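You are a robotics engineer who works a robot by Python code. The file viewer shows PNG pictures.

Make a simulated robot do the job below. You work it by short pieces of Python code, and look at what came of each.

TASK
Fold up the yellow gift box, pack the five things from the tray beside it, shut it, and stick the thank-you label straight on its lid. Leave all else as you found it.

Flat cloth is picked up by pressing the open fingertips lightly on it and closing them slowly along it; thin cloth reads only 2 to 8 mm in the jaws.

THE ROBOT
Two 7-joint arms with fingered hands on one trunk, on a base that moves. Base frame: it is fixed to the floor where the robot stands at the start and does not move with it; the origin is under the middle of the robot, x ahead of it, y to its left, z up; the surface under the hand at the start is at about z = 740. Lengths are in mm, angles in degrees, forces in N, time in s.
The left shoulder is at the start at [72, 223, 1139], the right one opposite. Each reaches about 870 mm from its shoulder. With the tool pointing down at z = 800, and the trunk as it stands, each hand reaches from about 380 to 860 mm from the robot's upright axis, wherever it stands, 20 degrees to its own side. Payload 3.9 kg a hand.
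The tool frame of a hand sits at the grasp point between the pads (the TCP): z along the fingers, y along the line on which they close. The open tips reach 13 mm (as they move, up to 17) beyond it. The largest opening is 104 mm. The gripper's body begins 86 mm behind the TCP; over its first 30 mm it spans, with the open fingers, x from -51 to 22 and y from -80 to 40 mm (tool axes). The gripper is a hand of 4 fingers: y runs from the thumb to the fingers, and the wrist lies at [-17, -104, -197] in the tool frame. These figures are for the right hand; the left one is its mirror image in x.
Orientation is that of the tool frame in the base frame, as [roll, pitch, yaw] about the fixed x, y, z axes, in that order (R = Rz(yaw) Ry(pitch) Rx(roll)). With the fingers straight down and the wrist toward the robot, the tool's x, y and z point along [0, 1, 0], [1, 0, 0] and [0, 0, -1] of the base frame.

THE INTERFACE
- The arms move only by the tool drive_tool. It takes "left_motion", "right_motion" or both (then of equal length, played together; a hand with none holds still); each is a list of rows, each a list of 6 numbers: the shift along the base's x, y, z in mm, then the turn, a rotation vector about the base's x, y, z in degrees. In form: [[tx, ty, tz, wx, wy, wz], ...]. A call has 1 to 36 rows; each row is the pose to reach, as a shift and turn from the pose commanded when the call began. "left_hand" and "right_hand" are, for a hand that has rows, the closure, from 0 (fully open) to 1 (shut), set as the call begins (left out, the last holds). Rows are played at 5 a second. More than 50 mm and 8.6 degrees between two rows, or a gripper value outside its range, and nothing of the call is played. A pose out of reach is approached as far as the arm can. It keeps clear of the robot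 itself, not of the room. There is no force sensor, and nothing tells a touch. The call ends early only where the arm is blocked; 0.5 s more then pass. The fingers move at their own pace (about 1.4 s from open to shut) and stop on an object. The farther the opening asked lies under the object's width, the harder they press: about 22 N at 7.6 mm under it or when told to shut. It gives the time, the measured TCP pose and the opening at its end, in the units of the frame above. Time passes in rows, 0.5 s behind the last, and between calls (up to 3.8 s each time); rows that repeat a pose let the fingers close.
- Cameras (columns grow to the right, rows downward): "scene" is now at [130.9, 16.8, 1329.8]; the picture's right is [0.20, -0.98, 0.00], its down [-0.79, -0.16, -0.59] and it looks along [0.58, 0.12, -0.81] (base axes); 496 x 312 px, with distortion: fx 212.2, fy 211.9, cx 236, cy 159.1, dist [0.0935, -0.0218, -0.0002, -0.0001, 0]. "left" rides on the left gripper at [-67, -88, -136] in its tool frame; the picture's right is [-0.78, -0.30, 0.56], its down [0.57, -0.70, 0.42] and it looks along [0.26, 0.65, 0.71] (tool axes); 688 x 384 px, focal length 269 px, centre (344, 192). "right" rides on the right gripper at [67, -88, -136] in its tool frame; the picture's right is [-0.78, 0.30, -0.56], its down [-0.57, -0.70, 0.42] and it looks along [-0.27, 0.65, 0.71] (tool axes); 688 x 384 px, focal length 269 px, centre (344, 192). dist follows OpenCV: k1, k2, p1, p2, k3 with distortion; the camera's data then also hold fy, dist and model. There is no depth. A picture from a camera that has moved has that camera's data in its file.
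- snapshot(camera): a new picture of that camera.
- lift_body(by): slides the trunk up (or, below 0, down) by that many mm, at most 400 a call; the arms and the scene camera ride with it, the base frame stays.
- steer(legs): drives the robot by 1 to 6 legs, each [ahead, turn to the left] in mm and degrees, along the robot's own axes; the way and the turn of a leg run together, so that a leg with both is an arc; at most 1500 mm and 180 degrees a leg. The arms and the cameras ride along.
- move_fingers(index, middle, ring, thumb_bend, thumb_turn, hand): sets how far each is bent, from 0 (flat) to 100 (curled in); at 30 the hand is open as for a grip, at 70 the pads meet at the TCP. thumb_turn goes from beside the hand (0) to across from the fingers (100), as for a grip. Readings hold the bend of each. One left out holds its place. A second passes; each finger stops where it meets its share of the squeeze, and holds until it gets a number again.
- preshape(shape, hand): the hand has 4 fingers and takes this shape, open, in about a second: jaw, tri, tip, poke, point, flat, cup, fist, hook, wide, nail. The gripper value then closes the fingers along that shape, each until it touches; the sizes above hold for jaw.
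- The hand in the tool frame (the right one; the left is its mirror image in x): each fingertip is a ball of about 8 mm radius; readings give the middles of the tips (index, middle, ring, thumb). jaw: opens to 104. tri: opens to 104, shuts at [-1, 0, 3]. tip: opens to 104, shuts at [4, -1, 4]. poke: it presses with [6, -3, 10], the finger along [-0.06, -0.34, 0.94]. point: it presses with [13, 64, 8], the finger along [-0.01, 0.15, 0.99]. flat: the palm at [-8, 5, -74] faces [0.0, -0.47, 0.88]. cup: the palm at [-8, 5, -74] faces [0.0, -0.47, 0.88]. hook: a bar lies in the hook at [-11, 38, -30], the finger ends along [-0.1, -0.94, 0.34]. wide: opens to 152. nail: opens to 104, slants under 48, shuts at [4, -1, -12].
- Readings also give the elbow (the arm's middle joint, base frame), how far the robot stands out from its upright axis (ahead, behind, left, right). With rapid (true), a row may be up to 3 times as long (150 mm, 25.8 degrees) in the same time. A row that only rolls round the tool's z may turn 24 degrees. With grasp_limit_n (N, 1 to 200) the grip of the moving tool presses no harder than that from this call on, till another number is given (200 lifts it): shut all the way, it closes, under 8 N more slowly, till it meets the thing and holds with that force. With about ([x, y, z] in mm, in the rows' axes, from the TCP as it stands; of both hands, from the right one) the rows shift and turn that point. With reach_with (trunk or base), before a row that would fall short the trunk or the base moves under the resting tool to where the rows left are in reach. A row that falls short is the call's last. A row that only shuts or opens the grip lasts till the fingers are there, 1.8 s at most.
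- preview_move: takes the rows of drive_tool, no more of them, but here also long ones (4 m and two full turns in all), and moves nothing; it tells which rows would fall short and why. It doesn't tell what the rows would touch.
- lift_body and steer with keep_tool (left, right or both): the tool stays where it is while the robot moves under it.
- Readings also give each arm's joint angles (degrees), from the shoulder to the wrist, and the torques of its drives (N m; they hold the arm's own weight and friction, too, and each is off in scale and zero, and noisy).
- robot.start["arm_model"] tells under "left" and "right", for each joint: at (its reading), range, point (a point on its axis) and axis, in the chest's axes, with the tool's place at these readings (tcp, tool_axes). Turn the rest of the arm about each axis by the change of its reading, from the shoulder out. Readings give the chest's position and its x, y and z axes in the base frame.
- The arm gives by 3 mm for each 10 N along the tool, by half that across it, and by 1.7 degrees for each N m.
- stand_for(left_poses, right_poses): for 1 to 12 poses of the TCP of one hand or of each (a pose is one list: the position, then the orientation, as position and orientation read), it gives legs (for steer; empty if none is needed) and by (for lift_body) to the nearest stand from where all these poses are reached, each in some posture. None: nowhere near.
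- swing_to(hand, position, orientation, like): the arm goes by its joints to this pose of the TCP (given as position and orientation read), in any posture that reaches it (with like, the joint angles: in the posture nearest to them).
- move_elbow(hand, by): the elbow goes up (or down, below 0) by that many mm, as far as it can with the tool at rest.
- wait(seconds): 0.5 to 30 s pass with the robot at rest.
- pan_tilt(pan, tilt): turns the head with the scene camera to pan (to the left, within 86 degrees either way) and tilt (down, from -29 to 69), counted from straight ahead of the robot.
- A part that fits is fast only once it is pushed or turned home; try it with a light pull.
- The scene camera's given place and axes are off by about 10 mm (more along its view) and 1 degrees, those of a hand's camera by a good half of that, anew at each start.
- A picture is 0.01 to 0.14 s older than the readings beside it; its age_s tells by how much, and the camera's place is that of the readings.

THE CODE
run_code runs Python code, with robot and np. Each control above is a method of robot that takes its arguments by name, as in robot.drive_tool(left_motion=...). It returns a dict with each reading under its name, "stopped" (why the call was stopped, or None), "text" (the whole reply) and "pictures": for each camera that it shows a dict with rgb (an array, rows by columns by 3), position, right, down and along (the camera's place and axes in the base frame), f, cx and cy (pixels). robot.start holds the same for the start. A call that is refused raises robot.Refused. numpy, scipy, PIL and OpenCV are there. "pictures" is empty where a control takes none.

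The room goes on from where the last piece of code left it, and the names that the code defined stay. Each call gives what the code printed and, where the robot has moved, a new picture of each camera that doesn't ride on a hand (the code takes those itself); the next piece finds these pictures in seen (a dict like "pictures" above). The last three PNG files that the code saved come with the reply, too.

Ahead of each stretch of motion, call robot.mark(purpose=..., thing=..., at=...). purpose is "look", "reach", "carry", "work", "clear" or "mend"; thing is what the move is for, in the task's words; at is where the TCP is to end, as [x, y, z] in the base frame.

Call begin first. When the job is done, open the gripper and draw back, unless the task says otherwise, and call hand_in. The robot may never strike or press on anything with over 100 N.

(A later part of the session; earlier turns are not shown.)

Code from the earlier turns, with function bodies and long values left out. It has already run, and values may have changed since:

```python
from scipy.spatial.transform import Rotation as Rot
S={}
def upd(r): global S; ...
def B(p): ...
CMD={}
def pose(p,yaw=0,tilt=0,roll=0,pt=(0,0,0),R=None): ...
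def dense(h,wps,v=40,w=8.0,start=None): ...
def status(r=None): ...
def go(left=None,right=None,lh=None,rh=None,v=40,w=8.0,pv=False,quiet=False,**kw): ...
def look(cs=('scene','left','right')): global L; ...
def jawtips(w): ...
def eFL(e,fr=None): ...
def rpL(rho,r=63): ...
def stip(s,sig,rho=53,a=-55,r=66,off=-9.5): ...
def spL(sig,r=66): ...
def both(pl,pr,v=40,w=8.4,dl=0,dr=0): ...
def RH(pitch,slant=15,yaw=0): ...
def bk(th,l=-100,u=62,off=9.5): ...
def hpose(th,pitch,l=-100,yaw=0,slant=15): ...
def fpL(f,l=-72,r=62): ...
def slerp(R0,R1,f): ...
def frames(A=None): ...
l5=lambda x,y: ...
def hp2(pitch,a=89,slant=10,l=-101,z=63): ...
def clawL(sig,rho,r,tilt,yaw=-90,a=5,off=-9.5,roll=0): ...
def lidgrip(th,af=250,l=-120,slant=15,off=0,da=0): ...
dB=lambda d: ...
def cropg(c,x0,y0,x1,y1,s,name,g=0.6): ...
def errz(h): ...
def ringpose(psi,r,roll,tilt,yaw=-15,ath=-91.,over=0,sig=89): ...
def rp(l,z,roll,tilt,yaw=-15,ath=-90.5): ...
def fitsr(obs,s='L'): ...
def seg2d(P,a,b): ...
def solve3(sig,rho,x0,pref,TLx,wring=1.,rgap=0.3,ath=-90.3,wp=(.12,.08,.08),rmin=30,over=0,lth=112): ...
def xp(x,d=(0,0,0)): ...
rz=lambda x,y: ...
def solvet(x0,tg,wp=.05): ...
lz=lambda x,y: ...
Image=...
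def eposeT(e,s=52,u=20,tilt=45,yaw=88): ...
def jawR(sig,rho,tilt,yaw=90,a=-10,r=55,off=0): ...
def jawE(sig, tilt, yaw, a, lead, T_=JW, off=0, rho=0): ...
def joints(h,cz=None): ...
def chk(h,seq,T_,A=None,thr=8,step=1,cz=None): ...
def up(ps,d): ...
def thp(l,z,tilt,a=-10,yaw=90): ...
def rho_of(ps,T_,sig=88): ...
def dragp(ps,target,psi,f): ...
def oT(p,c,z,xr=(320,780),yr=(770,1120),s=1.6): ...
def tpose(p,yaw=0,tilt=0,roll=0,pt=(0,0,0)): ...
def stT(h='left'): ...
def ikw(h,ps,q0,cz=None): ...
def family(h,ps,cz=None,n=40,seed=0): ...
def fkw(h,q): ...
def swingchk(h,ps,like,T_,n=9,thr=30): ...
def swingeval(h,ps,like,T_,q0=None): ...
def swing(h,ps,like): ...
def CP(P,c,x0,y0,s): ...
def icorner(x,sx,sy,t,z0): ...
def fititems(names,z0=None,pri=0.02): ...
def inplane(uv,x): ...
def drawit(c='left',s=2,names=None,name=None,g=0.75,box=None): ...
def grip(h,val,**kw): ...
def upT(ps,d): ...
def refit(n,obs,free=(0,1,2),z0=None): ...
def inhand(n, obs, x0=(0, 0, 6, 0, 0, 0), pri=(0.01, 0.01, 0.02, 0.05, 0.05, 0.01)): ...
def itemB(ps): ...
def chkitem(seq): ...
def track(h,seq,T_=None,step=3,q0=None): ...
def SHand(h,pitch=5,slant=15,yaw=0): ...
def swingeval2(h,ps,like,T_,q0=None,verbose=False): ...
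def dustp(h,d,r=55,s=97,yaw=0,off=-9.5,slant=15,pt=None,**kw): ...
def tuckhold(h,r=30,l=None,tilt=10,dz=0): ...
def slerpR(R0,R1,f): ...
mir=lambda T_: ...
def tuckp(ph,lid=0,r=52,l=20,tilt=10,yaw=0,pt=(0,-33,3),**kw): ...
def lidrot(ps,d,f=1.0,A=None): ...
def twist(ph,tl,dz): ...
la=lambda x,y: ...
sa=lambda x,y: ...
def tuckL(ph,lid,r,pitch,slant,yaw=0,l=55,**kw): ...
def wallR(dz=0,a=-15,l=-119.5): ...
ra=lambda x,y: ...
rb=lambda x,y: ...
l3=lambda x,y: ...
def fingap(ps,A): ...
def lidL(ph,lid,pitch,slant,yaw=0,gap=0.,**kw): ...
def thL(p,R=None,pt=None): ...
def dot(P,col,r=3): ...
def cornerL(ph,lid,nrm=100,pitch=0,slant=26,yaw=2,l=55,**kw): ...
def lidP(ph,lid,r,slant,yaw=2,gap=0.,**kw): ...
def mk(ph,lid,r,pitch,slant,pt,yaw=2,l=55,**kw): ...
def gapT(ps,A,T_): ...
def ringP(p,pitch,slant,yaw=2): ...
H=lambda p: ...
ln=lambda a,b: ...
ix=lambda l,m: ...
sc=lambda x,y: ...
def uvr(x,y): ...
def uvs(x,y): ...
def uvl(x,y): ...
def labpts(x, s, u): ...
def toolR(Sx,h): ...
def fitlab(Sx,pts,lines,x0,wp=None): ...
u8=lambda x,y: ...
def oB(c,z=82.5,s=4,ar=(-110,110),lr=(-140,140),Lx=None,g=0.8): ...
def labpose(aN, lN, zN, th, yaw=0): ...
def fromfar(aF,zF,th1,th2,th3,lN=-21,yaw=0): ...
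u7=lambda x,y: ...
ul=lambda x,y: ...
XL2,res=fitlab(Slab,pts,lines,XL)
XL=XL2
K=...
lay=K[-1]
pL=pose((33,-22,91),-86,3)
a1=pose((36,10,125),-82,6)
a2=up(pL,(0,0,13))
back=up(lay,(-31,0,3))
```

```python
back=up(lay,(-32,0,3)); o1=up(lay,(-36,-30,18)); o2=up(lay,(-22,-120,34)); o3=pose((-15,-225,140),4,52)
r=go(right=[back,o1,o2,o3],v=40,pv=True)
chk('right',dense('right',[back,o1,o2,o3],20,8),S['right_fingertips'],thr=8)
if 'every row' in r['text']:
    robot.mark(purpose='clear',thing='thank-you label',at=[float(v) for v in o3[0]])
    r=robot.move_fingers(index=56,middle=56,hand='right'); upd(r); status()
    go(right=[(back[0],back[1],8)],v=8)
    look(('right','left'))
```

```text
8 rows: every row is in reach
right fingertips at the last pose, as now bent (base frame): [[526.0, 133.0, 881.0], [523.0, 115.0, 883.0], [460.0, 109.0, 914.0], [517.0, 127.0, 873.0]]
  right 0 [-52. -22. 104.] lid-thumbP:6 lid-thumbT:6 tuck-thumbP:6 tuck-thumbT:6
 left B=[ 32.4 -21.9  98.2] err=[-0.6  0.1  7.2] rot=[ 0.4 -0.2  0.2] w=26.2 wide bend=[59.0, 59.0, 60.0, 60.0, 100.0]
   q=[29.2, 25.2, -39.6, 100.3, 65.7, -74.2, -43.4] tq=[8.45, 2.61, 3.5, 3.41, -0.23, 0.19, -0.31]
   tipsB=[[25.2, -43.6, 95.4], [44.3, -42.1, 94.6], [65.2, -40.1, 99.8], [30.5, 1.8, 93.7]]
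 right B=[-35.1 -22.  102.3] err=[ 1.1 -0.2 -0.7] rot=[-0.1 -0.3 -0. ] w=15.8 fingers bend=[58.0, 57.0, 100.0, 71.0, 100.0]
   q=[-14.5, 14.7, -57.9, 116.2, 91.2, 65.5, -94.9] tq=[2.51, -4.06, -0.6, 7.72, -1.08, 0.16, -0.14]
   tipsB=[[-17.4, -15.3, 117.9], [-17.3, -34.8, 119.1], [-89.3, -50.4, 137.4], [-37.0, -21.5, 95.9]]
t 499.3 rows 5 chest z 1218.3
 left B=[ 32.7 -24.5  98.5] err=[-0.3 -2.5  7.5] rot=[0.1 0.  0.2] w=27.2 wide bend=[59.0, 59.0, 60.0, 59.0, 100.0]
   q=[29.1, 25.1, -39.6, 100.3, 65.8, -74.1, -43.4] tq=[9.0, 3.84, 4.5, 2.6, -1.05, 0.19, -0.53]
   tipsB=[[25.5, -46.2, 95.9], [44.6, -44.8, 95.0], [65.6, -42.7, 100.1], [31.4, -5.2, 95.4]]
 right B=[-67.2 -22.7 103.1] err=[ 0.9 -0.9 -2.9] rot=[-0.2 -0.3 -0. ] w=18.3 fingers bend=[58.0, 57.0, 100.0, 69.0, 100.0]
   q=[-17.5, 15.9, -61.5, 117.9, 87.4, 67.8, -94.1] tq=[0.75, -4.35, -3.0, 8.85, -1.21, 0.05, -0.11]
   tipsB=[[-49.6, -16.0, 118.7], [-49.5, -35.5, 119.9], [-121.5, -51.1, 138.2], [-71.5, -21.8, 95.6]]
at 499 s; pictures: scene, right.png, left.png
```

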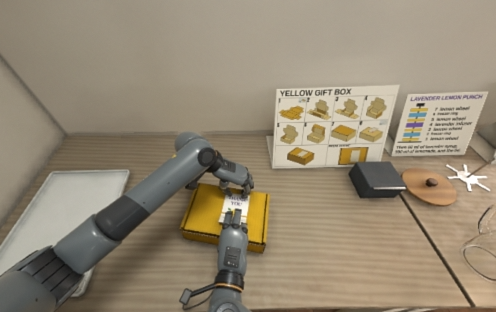

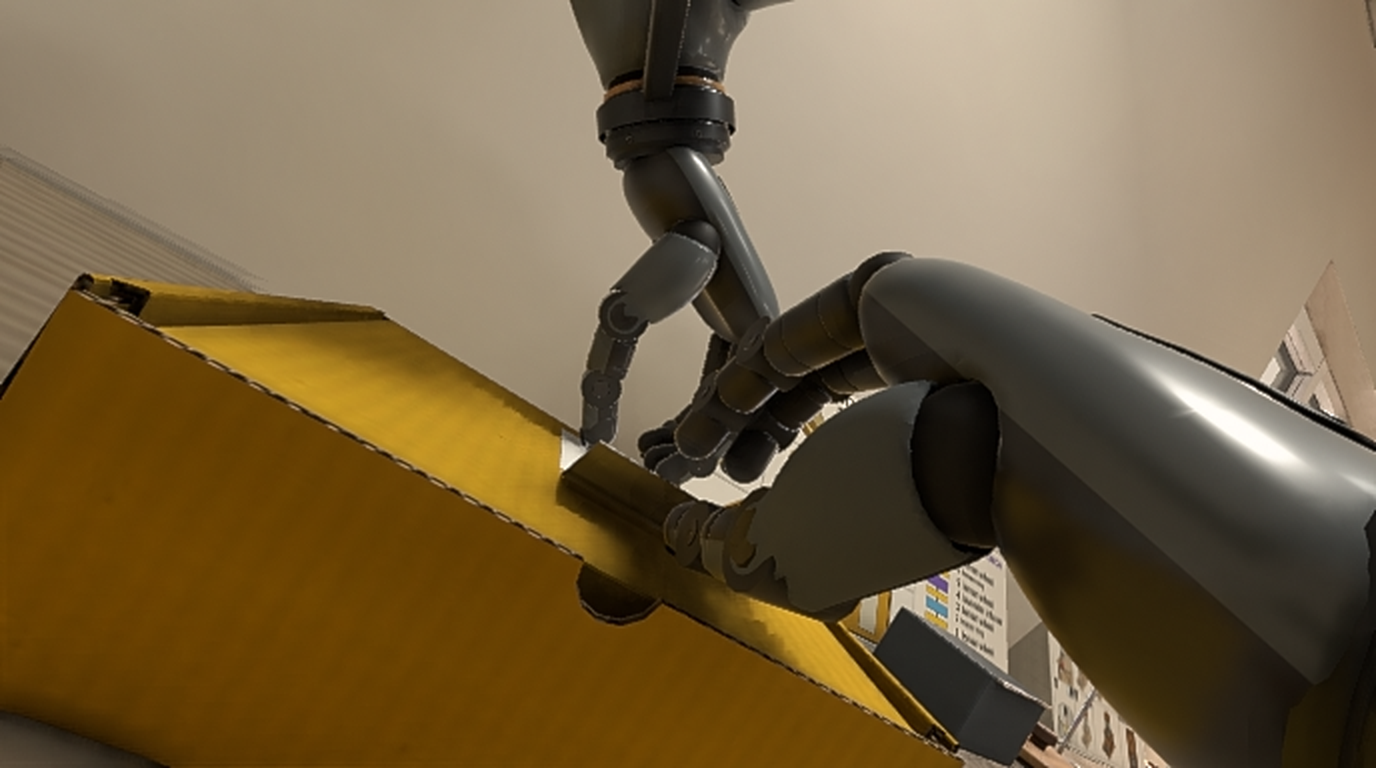

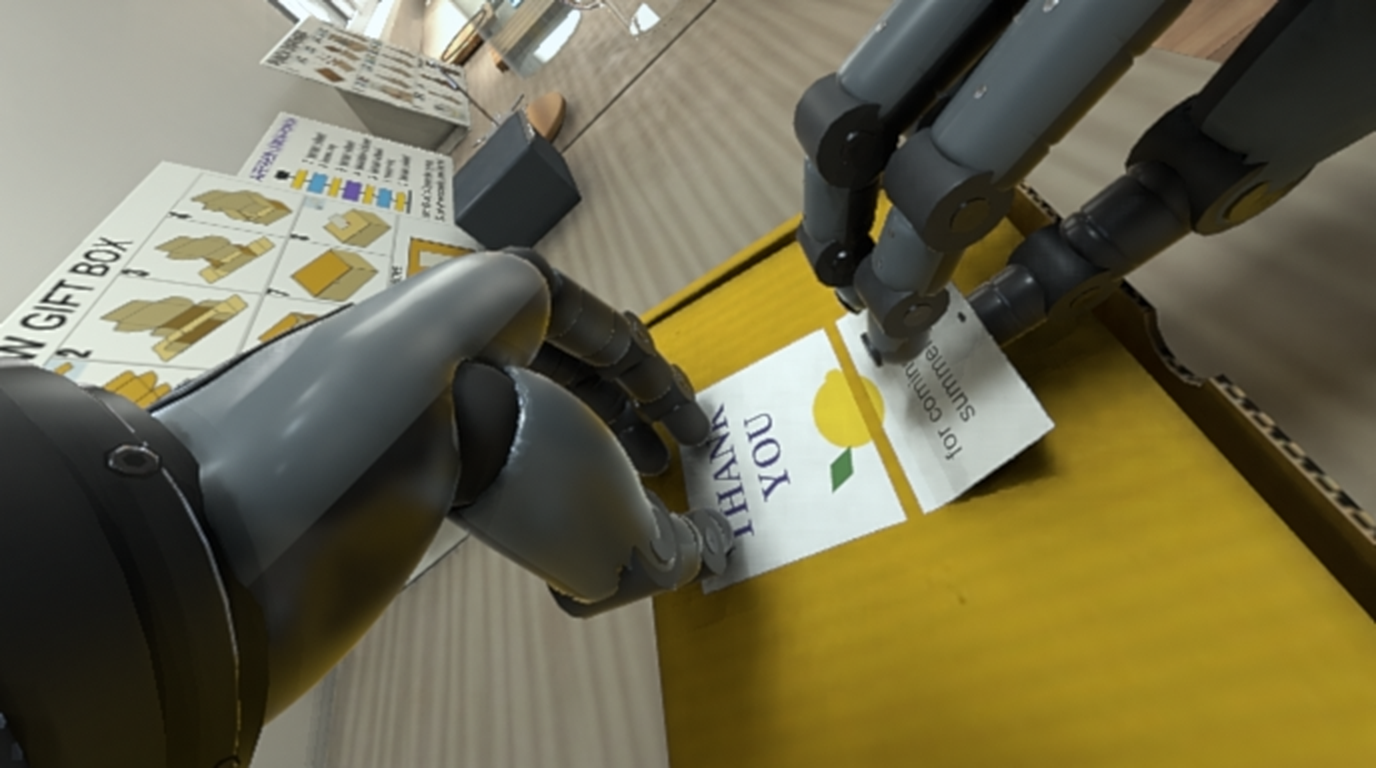

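```python
Image.fromarray(oB('left',82,ar=(-125,95))).save('a.png')
cropg('left',420,110,560,250,8,'b.png',0.55)
cropg('right',270,200,400,310,10,'c.png',0.5)
```

```text
at 499 s; pictures: a.png, b.png, c.png
```

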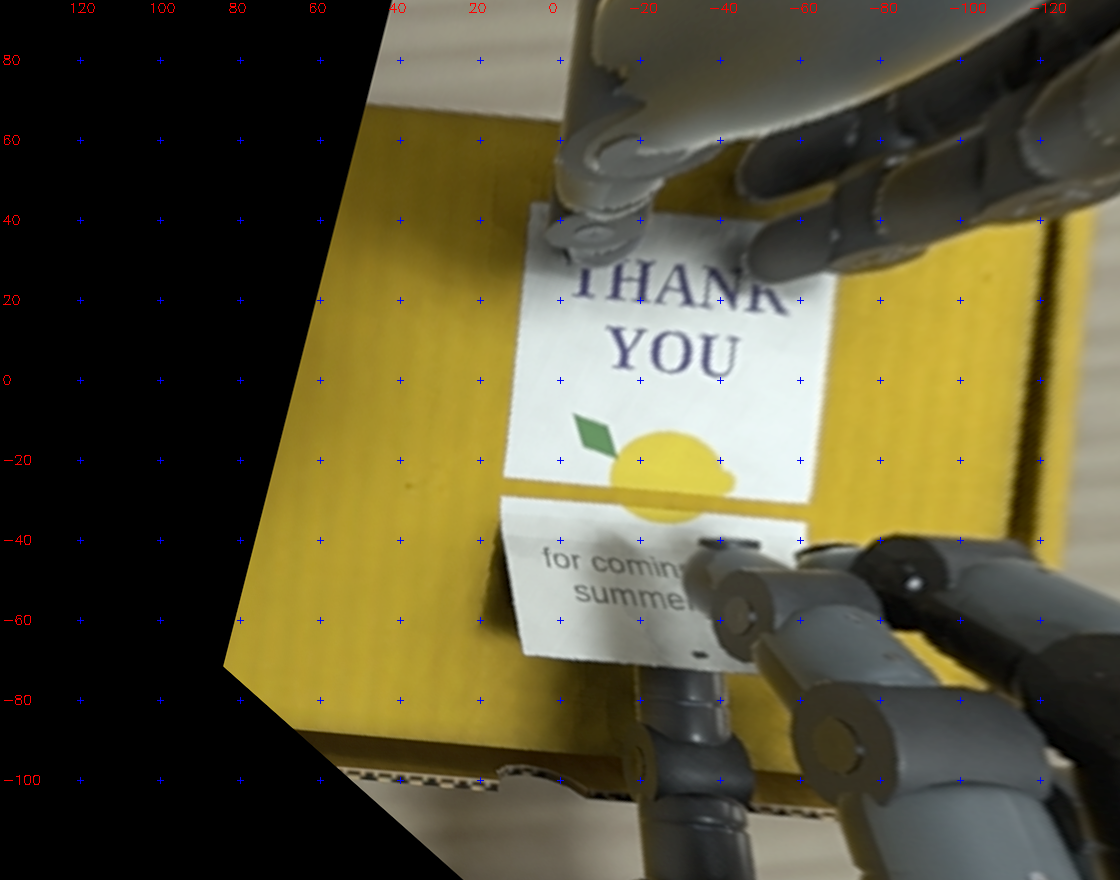

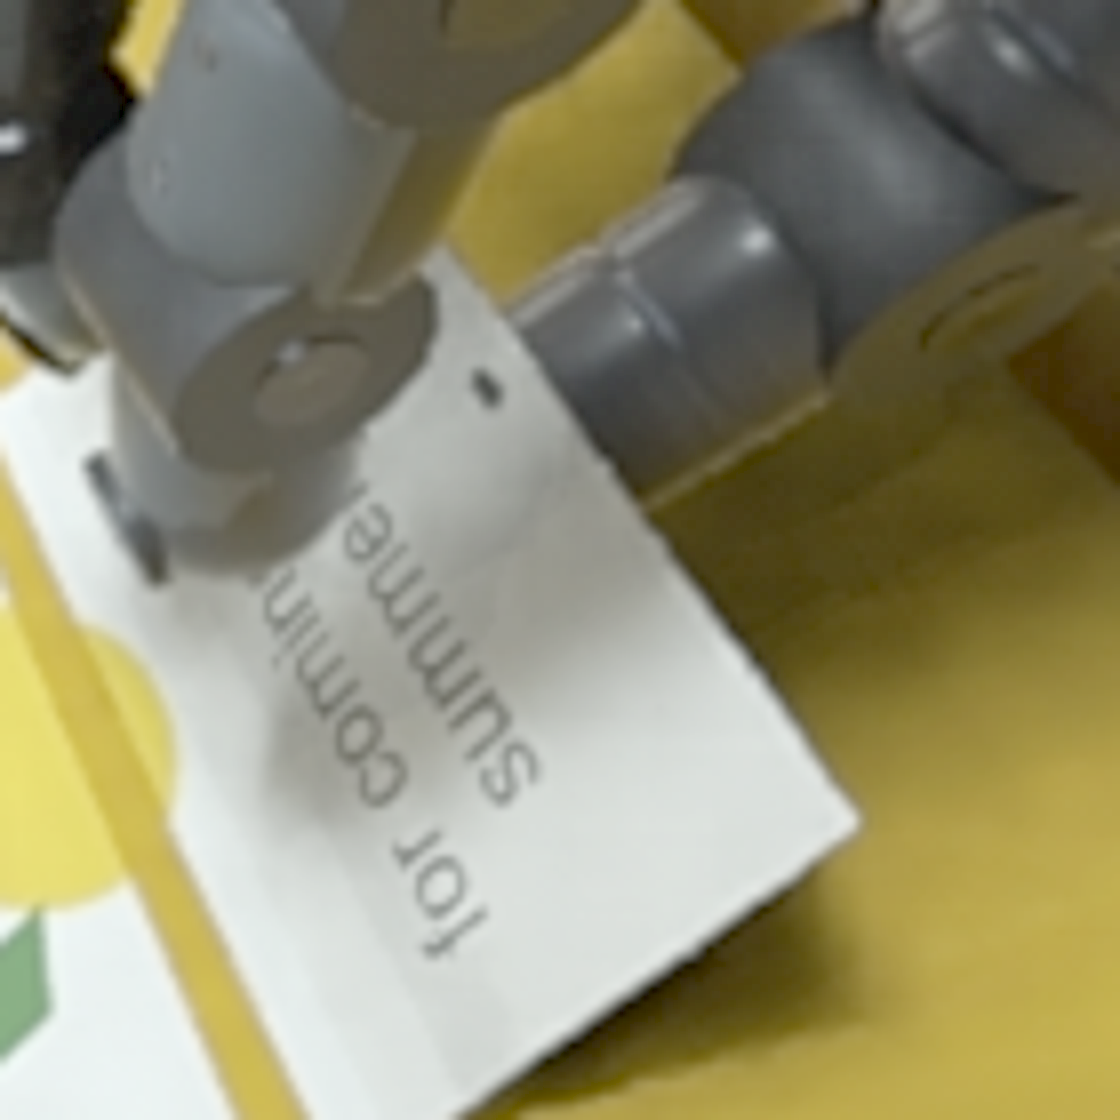

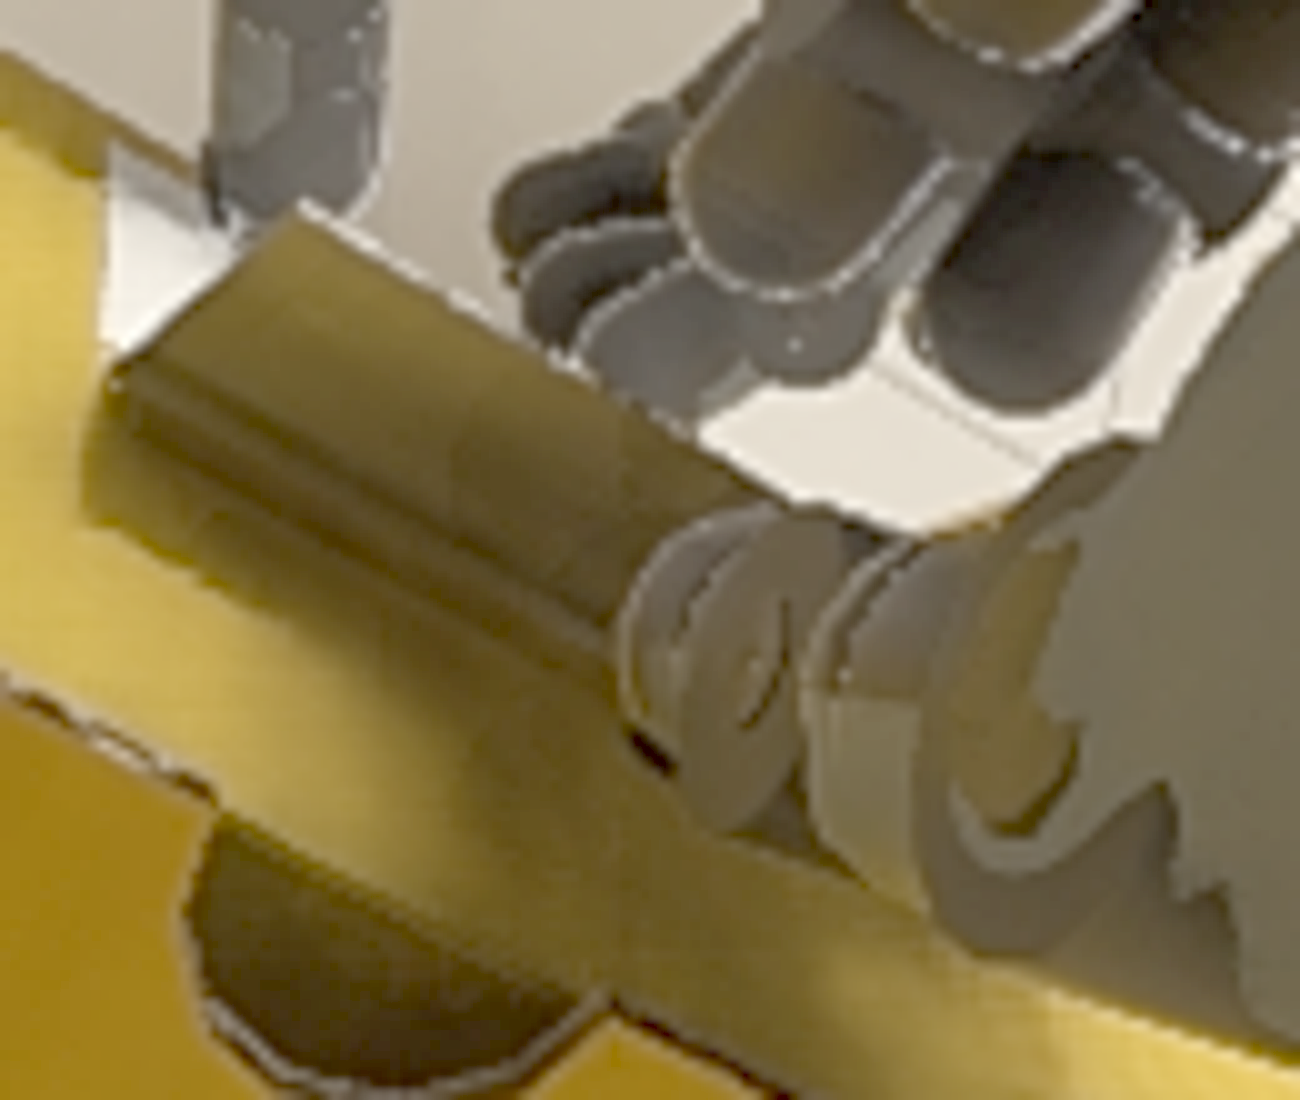

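```python
for i in range(3):
    r=robot.snapshot(camera='left')
    print({k:r[k] for k in r if k in('time_s','left_position','left_width','left_fingertips','left_bend','right_position','right_fingertips','right_bend','right_joint torques','left_joint torques')})
print(r['text'][:1500])
Image.fromarray(oB('scene',82,ar=(-125,95))).save('a.png')
cropg('right',0,90,344,384,4,'b.png',0.7)
```

```text
{}
{}
{}
taken
at 499 s; pictures: a.png, b.png
```

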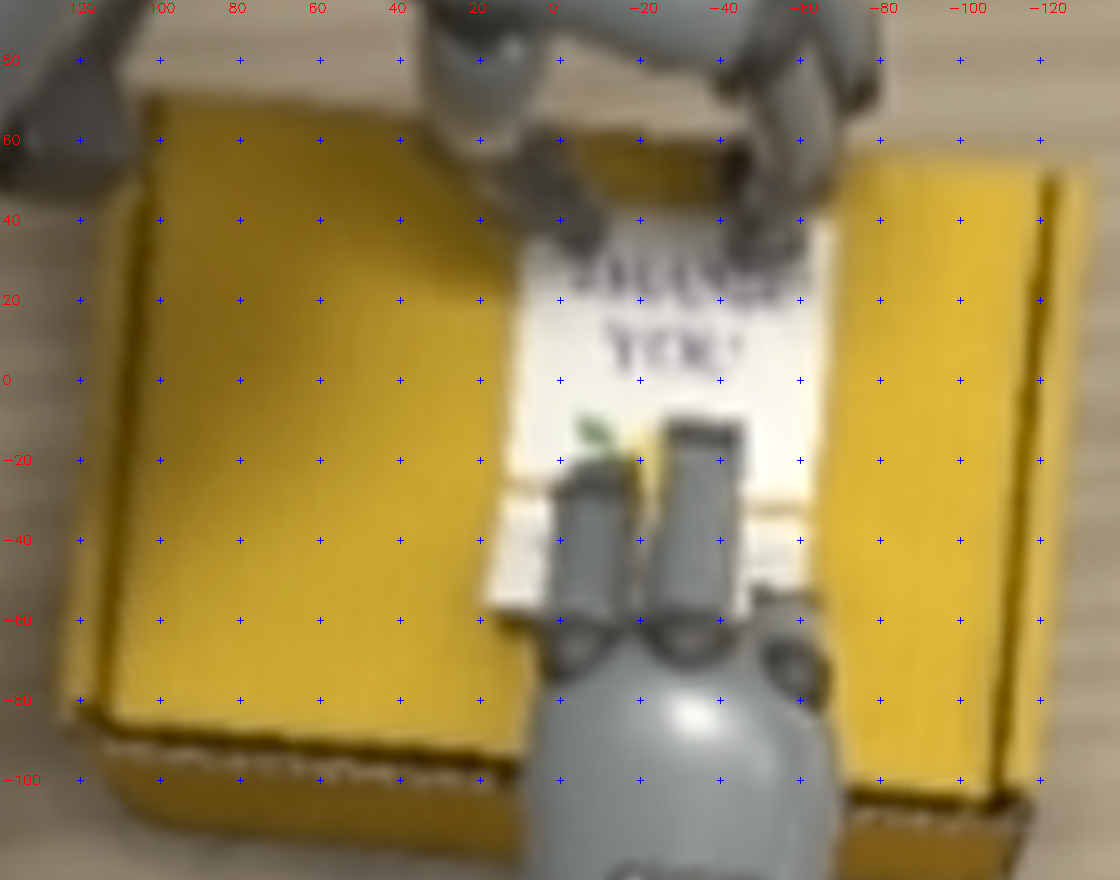

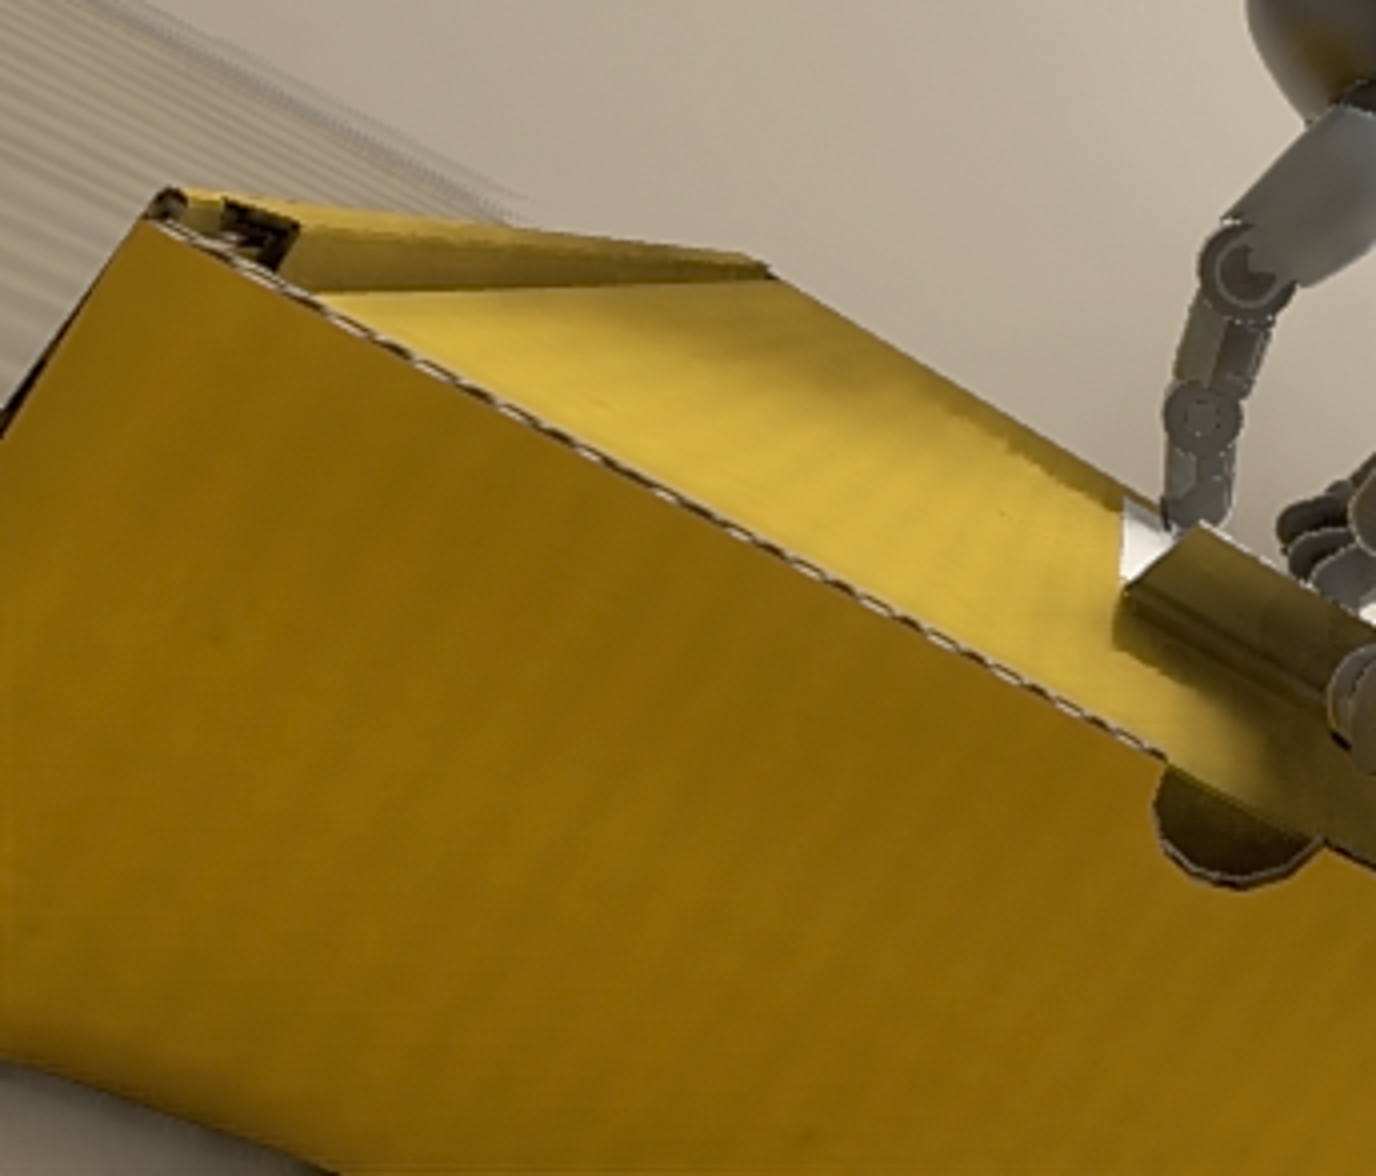

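```python
b2=up(back,(-12,0,2.5))
r=go(right=[b2],pv=True)
robot.mark(purpose='clear',thing='thank-you label',at=[float(v) for v in b2[0]])
go(right=[(b2[0],b2[1],3)],v=3)
look(('left',)); Image.fromarray(oB('left',82,ar=(-125,95))).save('a.png'); cropg('right',270,200,400,310,10,'c.png',0.5)
```

```text
1 rows: every row is in reach
right fingertips at the last pose, as now bent (base frame): [[532.0, 342.0, 863.0], [526.0, 323.0, 864.0], [453.0, 328.0, 883.0], [509.0, 342.0, 839.0]]
t 500.8 rows 5 chest z 1217.7
 left B=[ 32.6 -24.7  99. ] err=[-0.4 -2.7  8. ] rot=[ 0.2 -0.2  0.2] w=27.0 wide bend=[59.0, 59.0, 60.0, 59.0, 100.0]
   q=[29.1, 25.0, -39.7, 100.4, 65.7, -74.0, -43.3] tq=[8.41, 5.54, 4.2, 1.86, -1.17, -0.42, -0.5]
   tipsB=[[25.4, -46.5, 96.3], [44.5, -45.0, 95.5], [65.4, -42.9, 100.7], [32.2, -2.3, 94.9]]
 right B=[-80.4 -21.8 108.8] err=[-0.3 -0.   0.3] rot=[-0.1 -0.4 -0.1] w=17.6 fingers bend=[57.0, 56.0, 100.0, 68.0, 100.0]
   q=[-18.9, 16.5, -63.0, 119.3, 86.1, 68.6, -94.4] tq=[1.73, -4.52, -1.55, 7.05, -0.95, -0.02, -0.1]
   tipsB=[[-61.3, -15.3, 126.7], [-62.0, -34.6, 126.5], [-134.7, -50.2, 143.8], [-82.9, -21.7, 102.3]]
at 501 s; pictures: scene, left.png, a.png, c.png
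```

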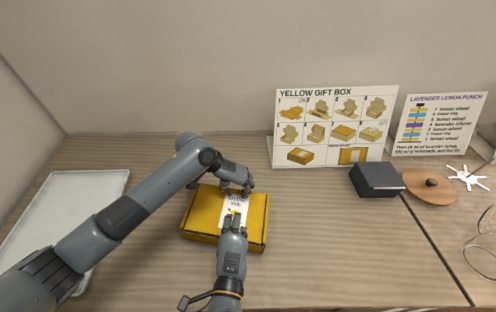

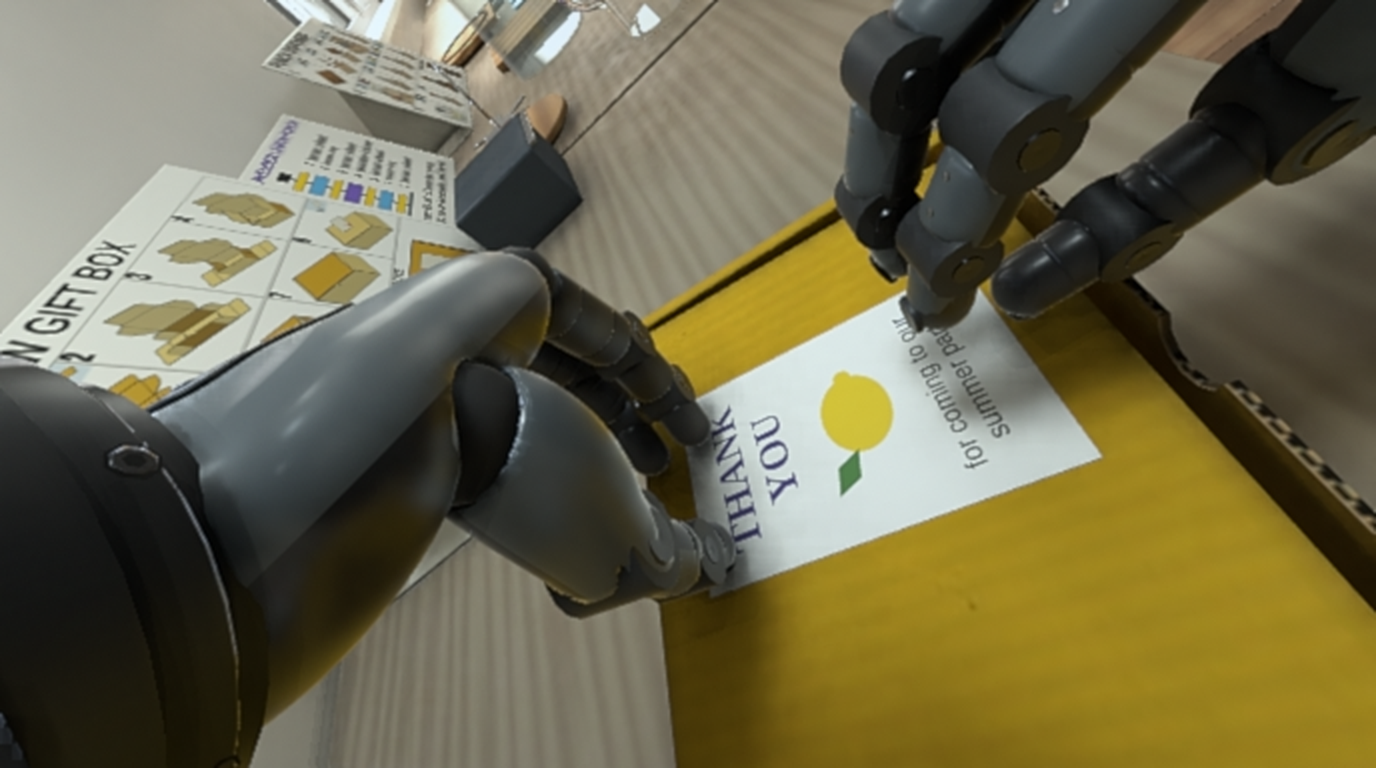

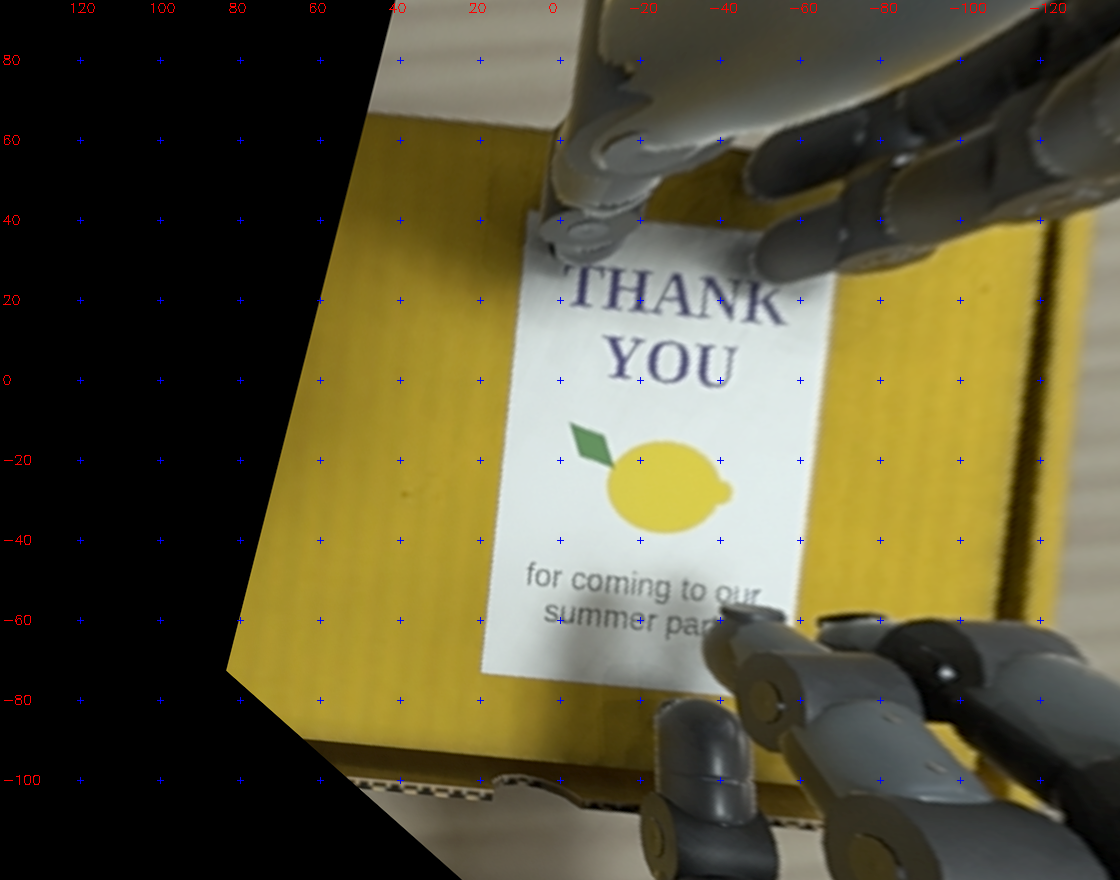

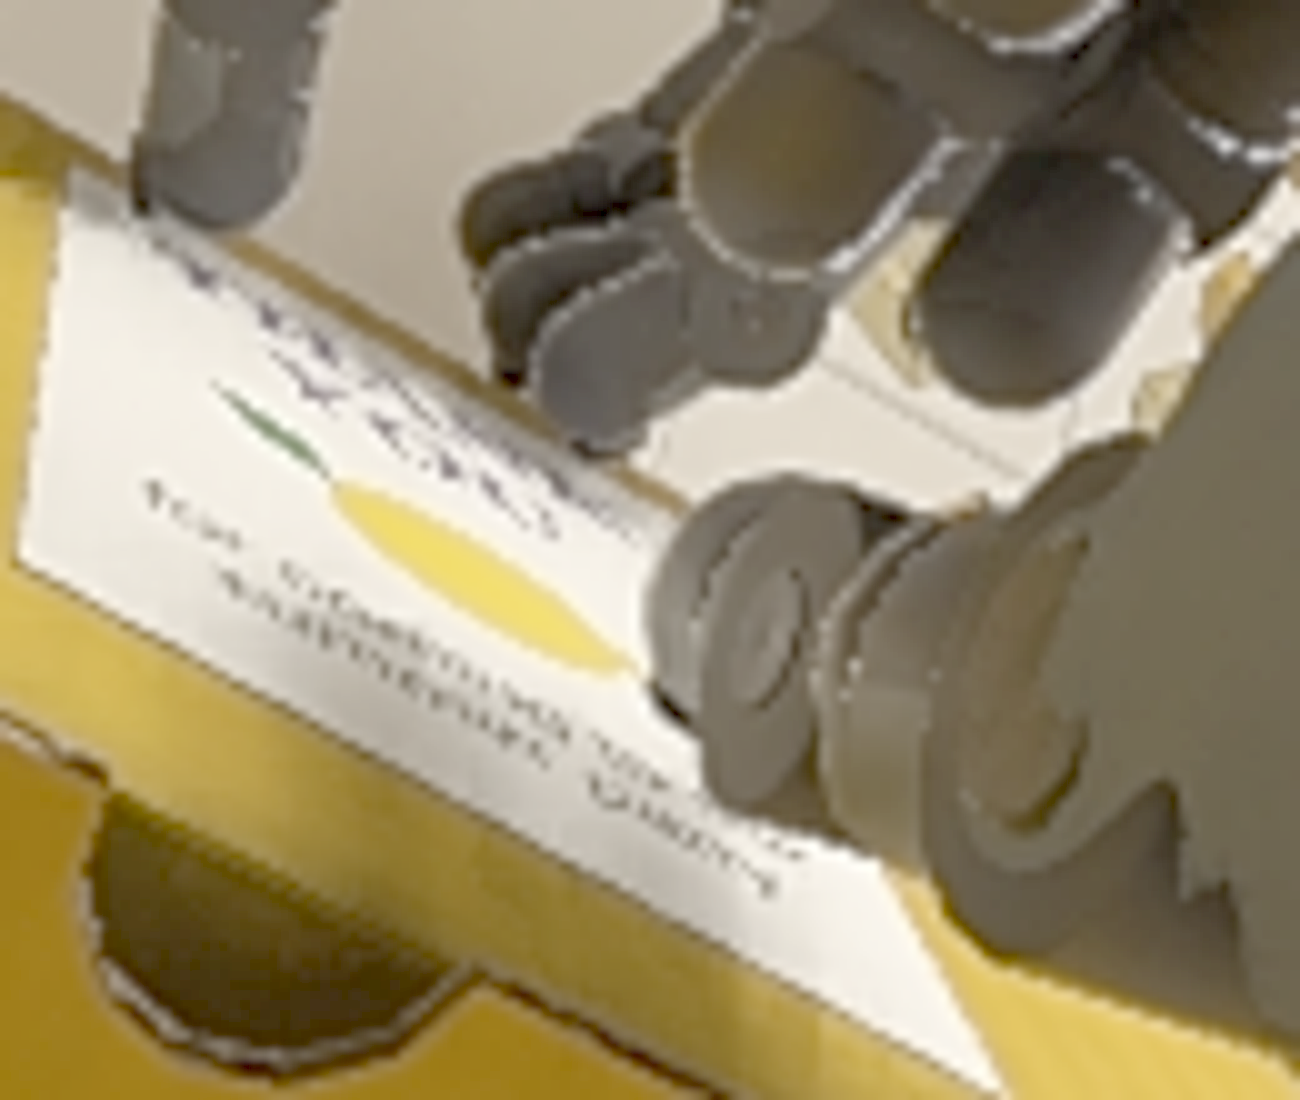

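```python
lab0=np.array([-76.,-18.5]); labd=np.array([115.,-11.5]); labd/=np.linalg.norm(labd)
def tap(s,z): q=lab0+labd*s; return pose((q[0],q[1]-0.5,z),-88,3)
t2=tap(54,91.5); t1=tap(17,89.5)
o1=up(b2,(0,-30,14)); o2=up(b2,(20,-125,30)); o3=pose((-5,-265,150),4,50)
Lw=[(*up(pL,(0,-2,14)),5),(*up(t2,(0,0,13)),14)]
r=go(left=Lw,right=[o1,o2,o3],v=35,pv=True)
if 'every row' in r['text']:
    robot.mark(purpose='clear',thing='thank-you label',at=[float(v) for v in o3[0]])
    go(left=Lw,right=[(o1[0],o1[1],18),o2,o3],v=40)
    look(('left','scene')); Image.fromarray(oB('left',80,ar=(-125,95))).save('a.png')
```

```text
8 rows: every row is in reach
left fingertips at the last pose, as now bent (base frame): [[554.0, 303.0, 841.0], [574.0, 298.0, 841.0], [593.0, 294.0, 845.0], [575.0, 344.0, 839.0]]
right fingertips at the last pose, as now bent (base frame): [[538.0, 90.0, 905.0], [534.0, 71.0, 906.0], [460.0, 67.0, 926.0], [515.0, 86.0, 883.0]]
t 503.6 rows 9 chest z 1218.4
 left B=[-22.  -25.1 104.9] err=[ 0.3 -0.7  0.4] rot=[-0.   0.2  0.1] w=27.7 wide bend=[59.0, 59.0, 60.0, 59.0, 100.0]
   q=[22.0, 28.4, -39.7, 112.5, 63.7, -76.3, -40.4] tq=[11.56, 1.36, 6.14, 6.99, -0.01, 0.38, -0.1]
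   tipsB=[[-30.0, -46.5, 102.3], [-10.8, -45.8, 101.4], [10.2, -44.4, 106.5], [-22.4, -2.4, 100.6]]
 right B=[  -4.3 -264.7  148. ] err=[ 0.7  0.3 -2. ] rot=[-0.1  0.1  0.1] w=18.5 fingers bend=[56.0, 56.0, 100.0, 68.0, 100.0]
   q=[-30.5, 63.0, -25.8, 140.6, 114.7, 50.7, -76.2] tq=[1.79, 3.88, 3.49, 5.72, -1.0, 0.44, -0.06]
   tipsB=[[15.0, -254.2, 164.7], [16.0, -274.0, 165.8], [-53.7, -298.3, 185.6], [-7.5, -264.5, 142.8]]
at 504 s; pictures: scene, left.png, scene.png, a.png
```

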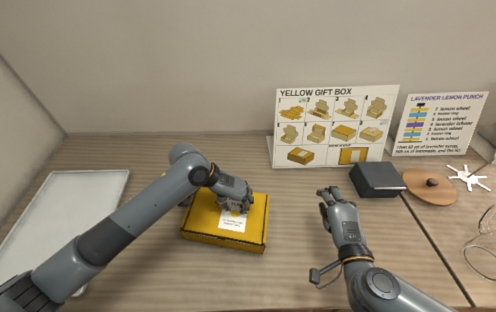

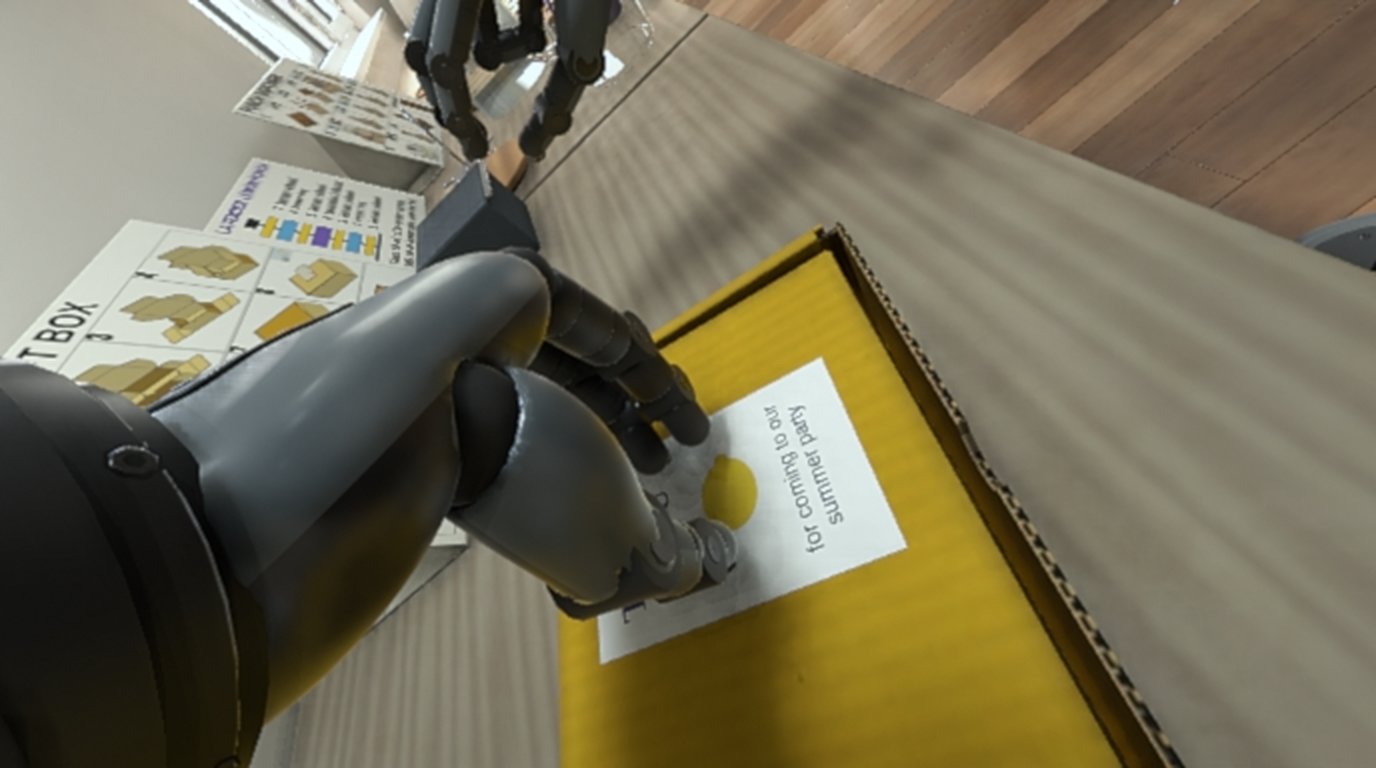

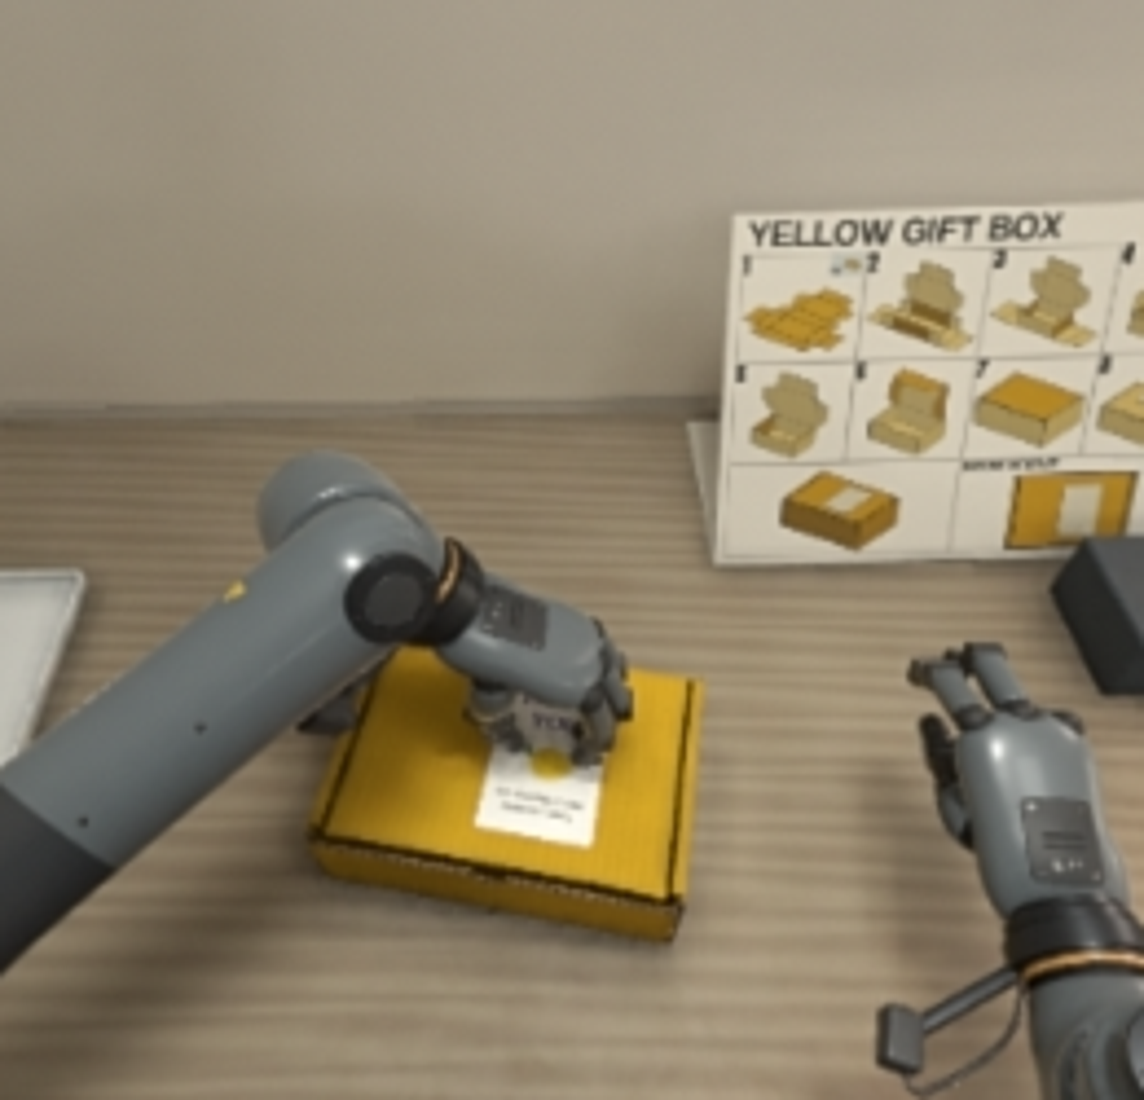

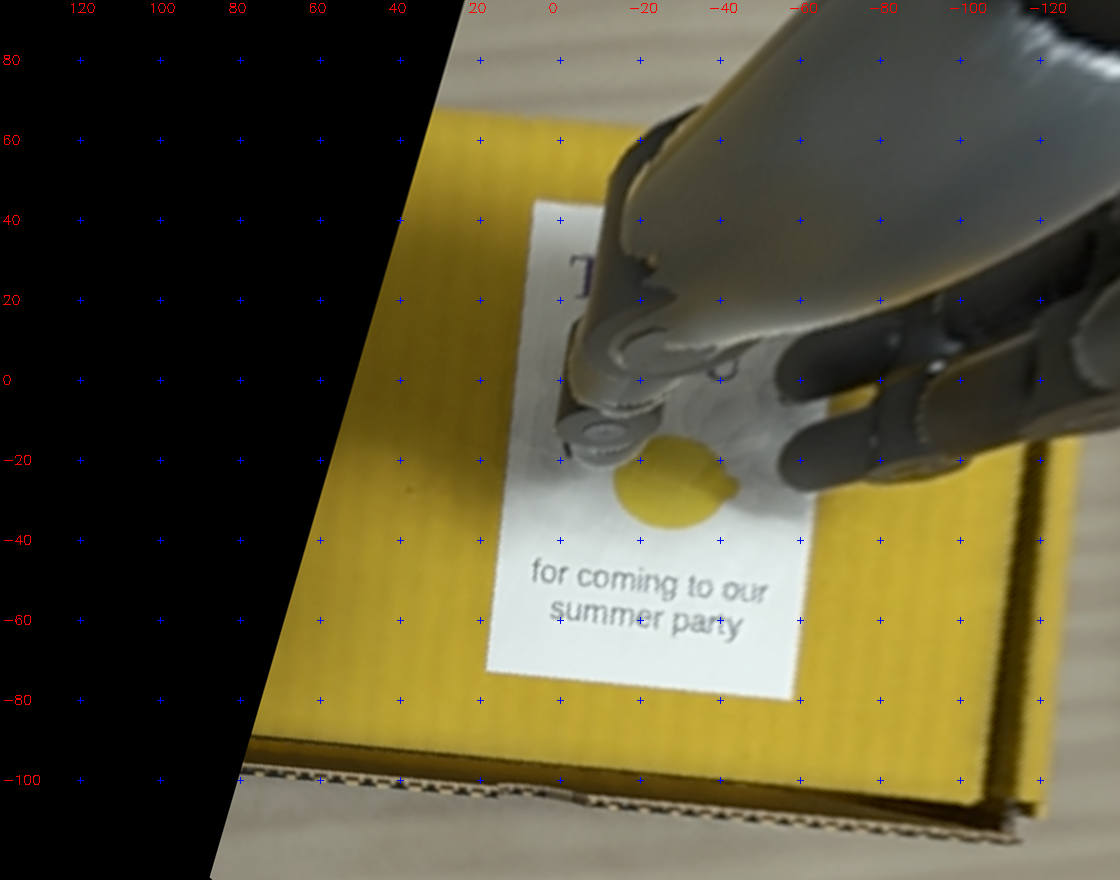

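```python
robot.mark(purpose='work',thing='thank-you label',at=[float(v) for v in t2[0]])
t2=tap(54,91)
go(left=[(t2[0],t2[1],4.5)],v=5)
```

```text
t 504.6 rows 3 chest z 1218.2
 left B=[-23.5 -23.6  96.6] err=[-1.3  0.7  5.6] rot=[0.3 0.  0. ] w=28.1 wide bend=[59.0, 59.0, 60.0, 58.0, 100.0]
   q=[21.6, 28.3, -40.5, 111.7, 62.9, -75.4, -41.1] tq=[7.66, 3.12, 3.21, 4.0, -0.14, 0.21, -0.23]
   tipsB=[[-31.6, -45.1, 93.9], [-12.4, -44.4, 93.0], [8.6, -43.1, 98.2], [-23.9, -0.9, 92.4]]
 right B=[  -5.2 -262.8  149.5] err=[-0.2  2.2 -0.5] rot=[-0.1 -0.1  0.2] w=18.5 fingers bend=[56.0, 56.0, 100.0, 68.0, 100.0]
   q=[-30.4, 62.9, -25.8, 140.5, 114.6, 50.7, -76.2] tq=[2.47, 3.88, 3.62, 5.87, -0.93, 0.37, -0.09]
   tipsB=[[14.1, -252.2, 166.3], [15.1, -272.0, 167.4], [-54.6, -296.5, 186.9], [-8.3, -262.6, 144.3]]
at 505 s; pictures: scene
```

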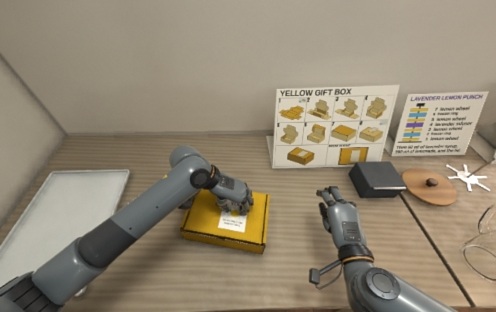

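```python
t1=tap(18,89)
robot.mark(purpose='work',thing='thank-you label',at=[float(v) for v in t1[0]])
go(left=[(*up(t2,(-1,0,12)),12),(*up(t1,(6,0,15)),18),(*up(t1,(0,0,10)),8),(t1[0],t1[1],4)],right=[CMD['right']],rh=0.0,v=15)
look(('left','right'))
```

```text
t 507.2 rows 8 chest z 1218.0
 left B=[-58.4 -20.9  95.5] err=[-0.3 -0.1  6.5] rot=[ 0.5 -0.3  0.2] w=26.1 wide bend=[59.0, 59.0, 60.0, 60.0, 100.0]
   q=[16.6, 31.3, -41.5, 119.1, 60.2, -74.9, -38.8] tq=[5.35, 3.55, 1.81, 2.82, 0.04, -0.09, -0.23]
   tipsB=[[-66.4, -42.3, 92.7], [-47.2, -41.5, 91.9], [-26.2, -40.2, 97.2], [-58.9, 1.9, 91.4]]
 right B=[  -5.3 -262.7  149.7] err=[-0.3  2.3 -0.3] rot=[-0.1 -0.1  0.2] w=95.8 tri bend=[31.0, 30.0, 95.0, 35.0, 98.0]
   q=[-30.4, 62.9, -25.8, 140.5, 114.7, 50.7, -76.2] tq=[2.03, 4.68, 3.77, 6.11, -0.92, 0.36, -0.11]
   tipsB=[[32.7, -247.8, 191.6], [36.9, -270.9, 193.4], [-49.4, -295.2, 178.3], [-42.1, -265.6, 103.2]]
at 510 s; pictures: scene, left.png, right.png
```

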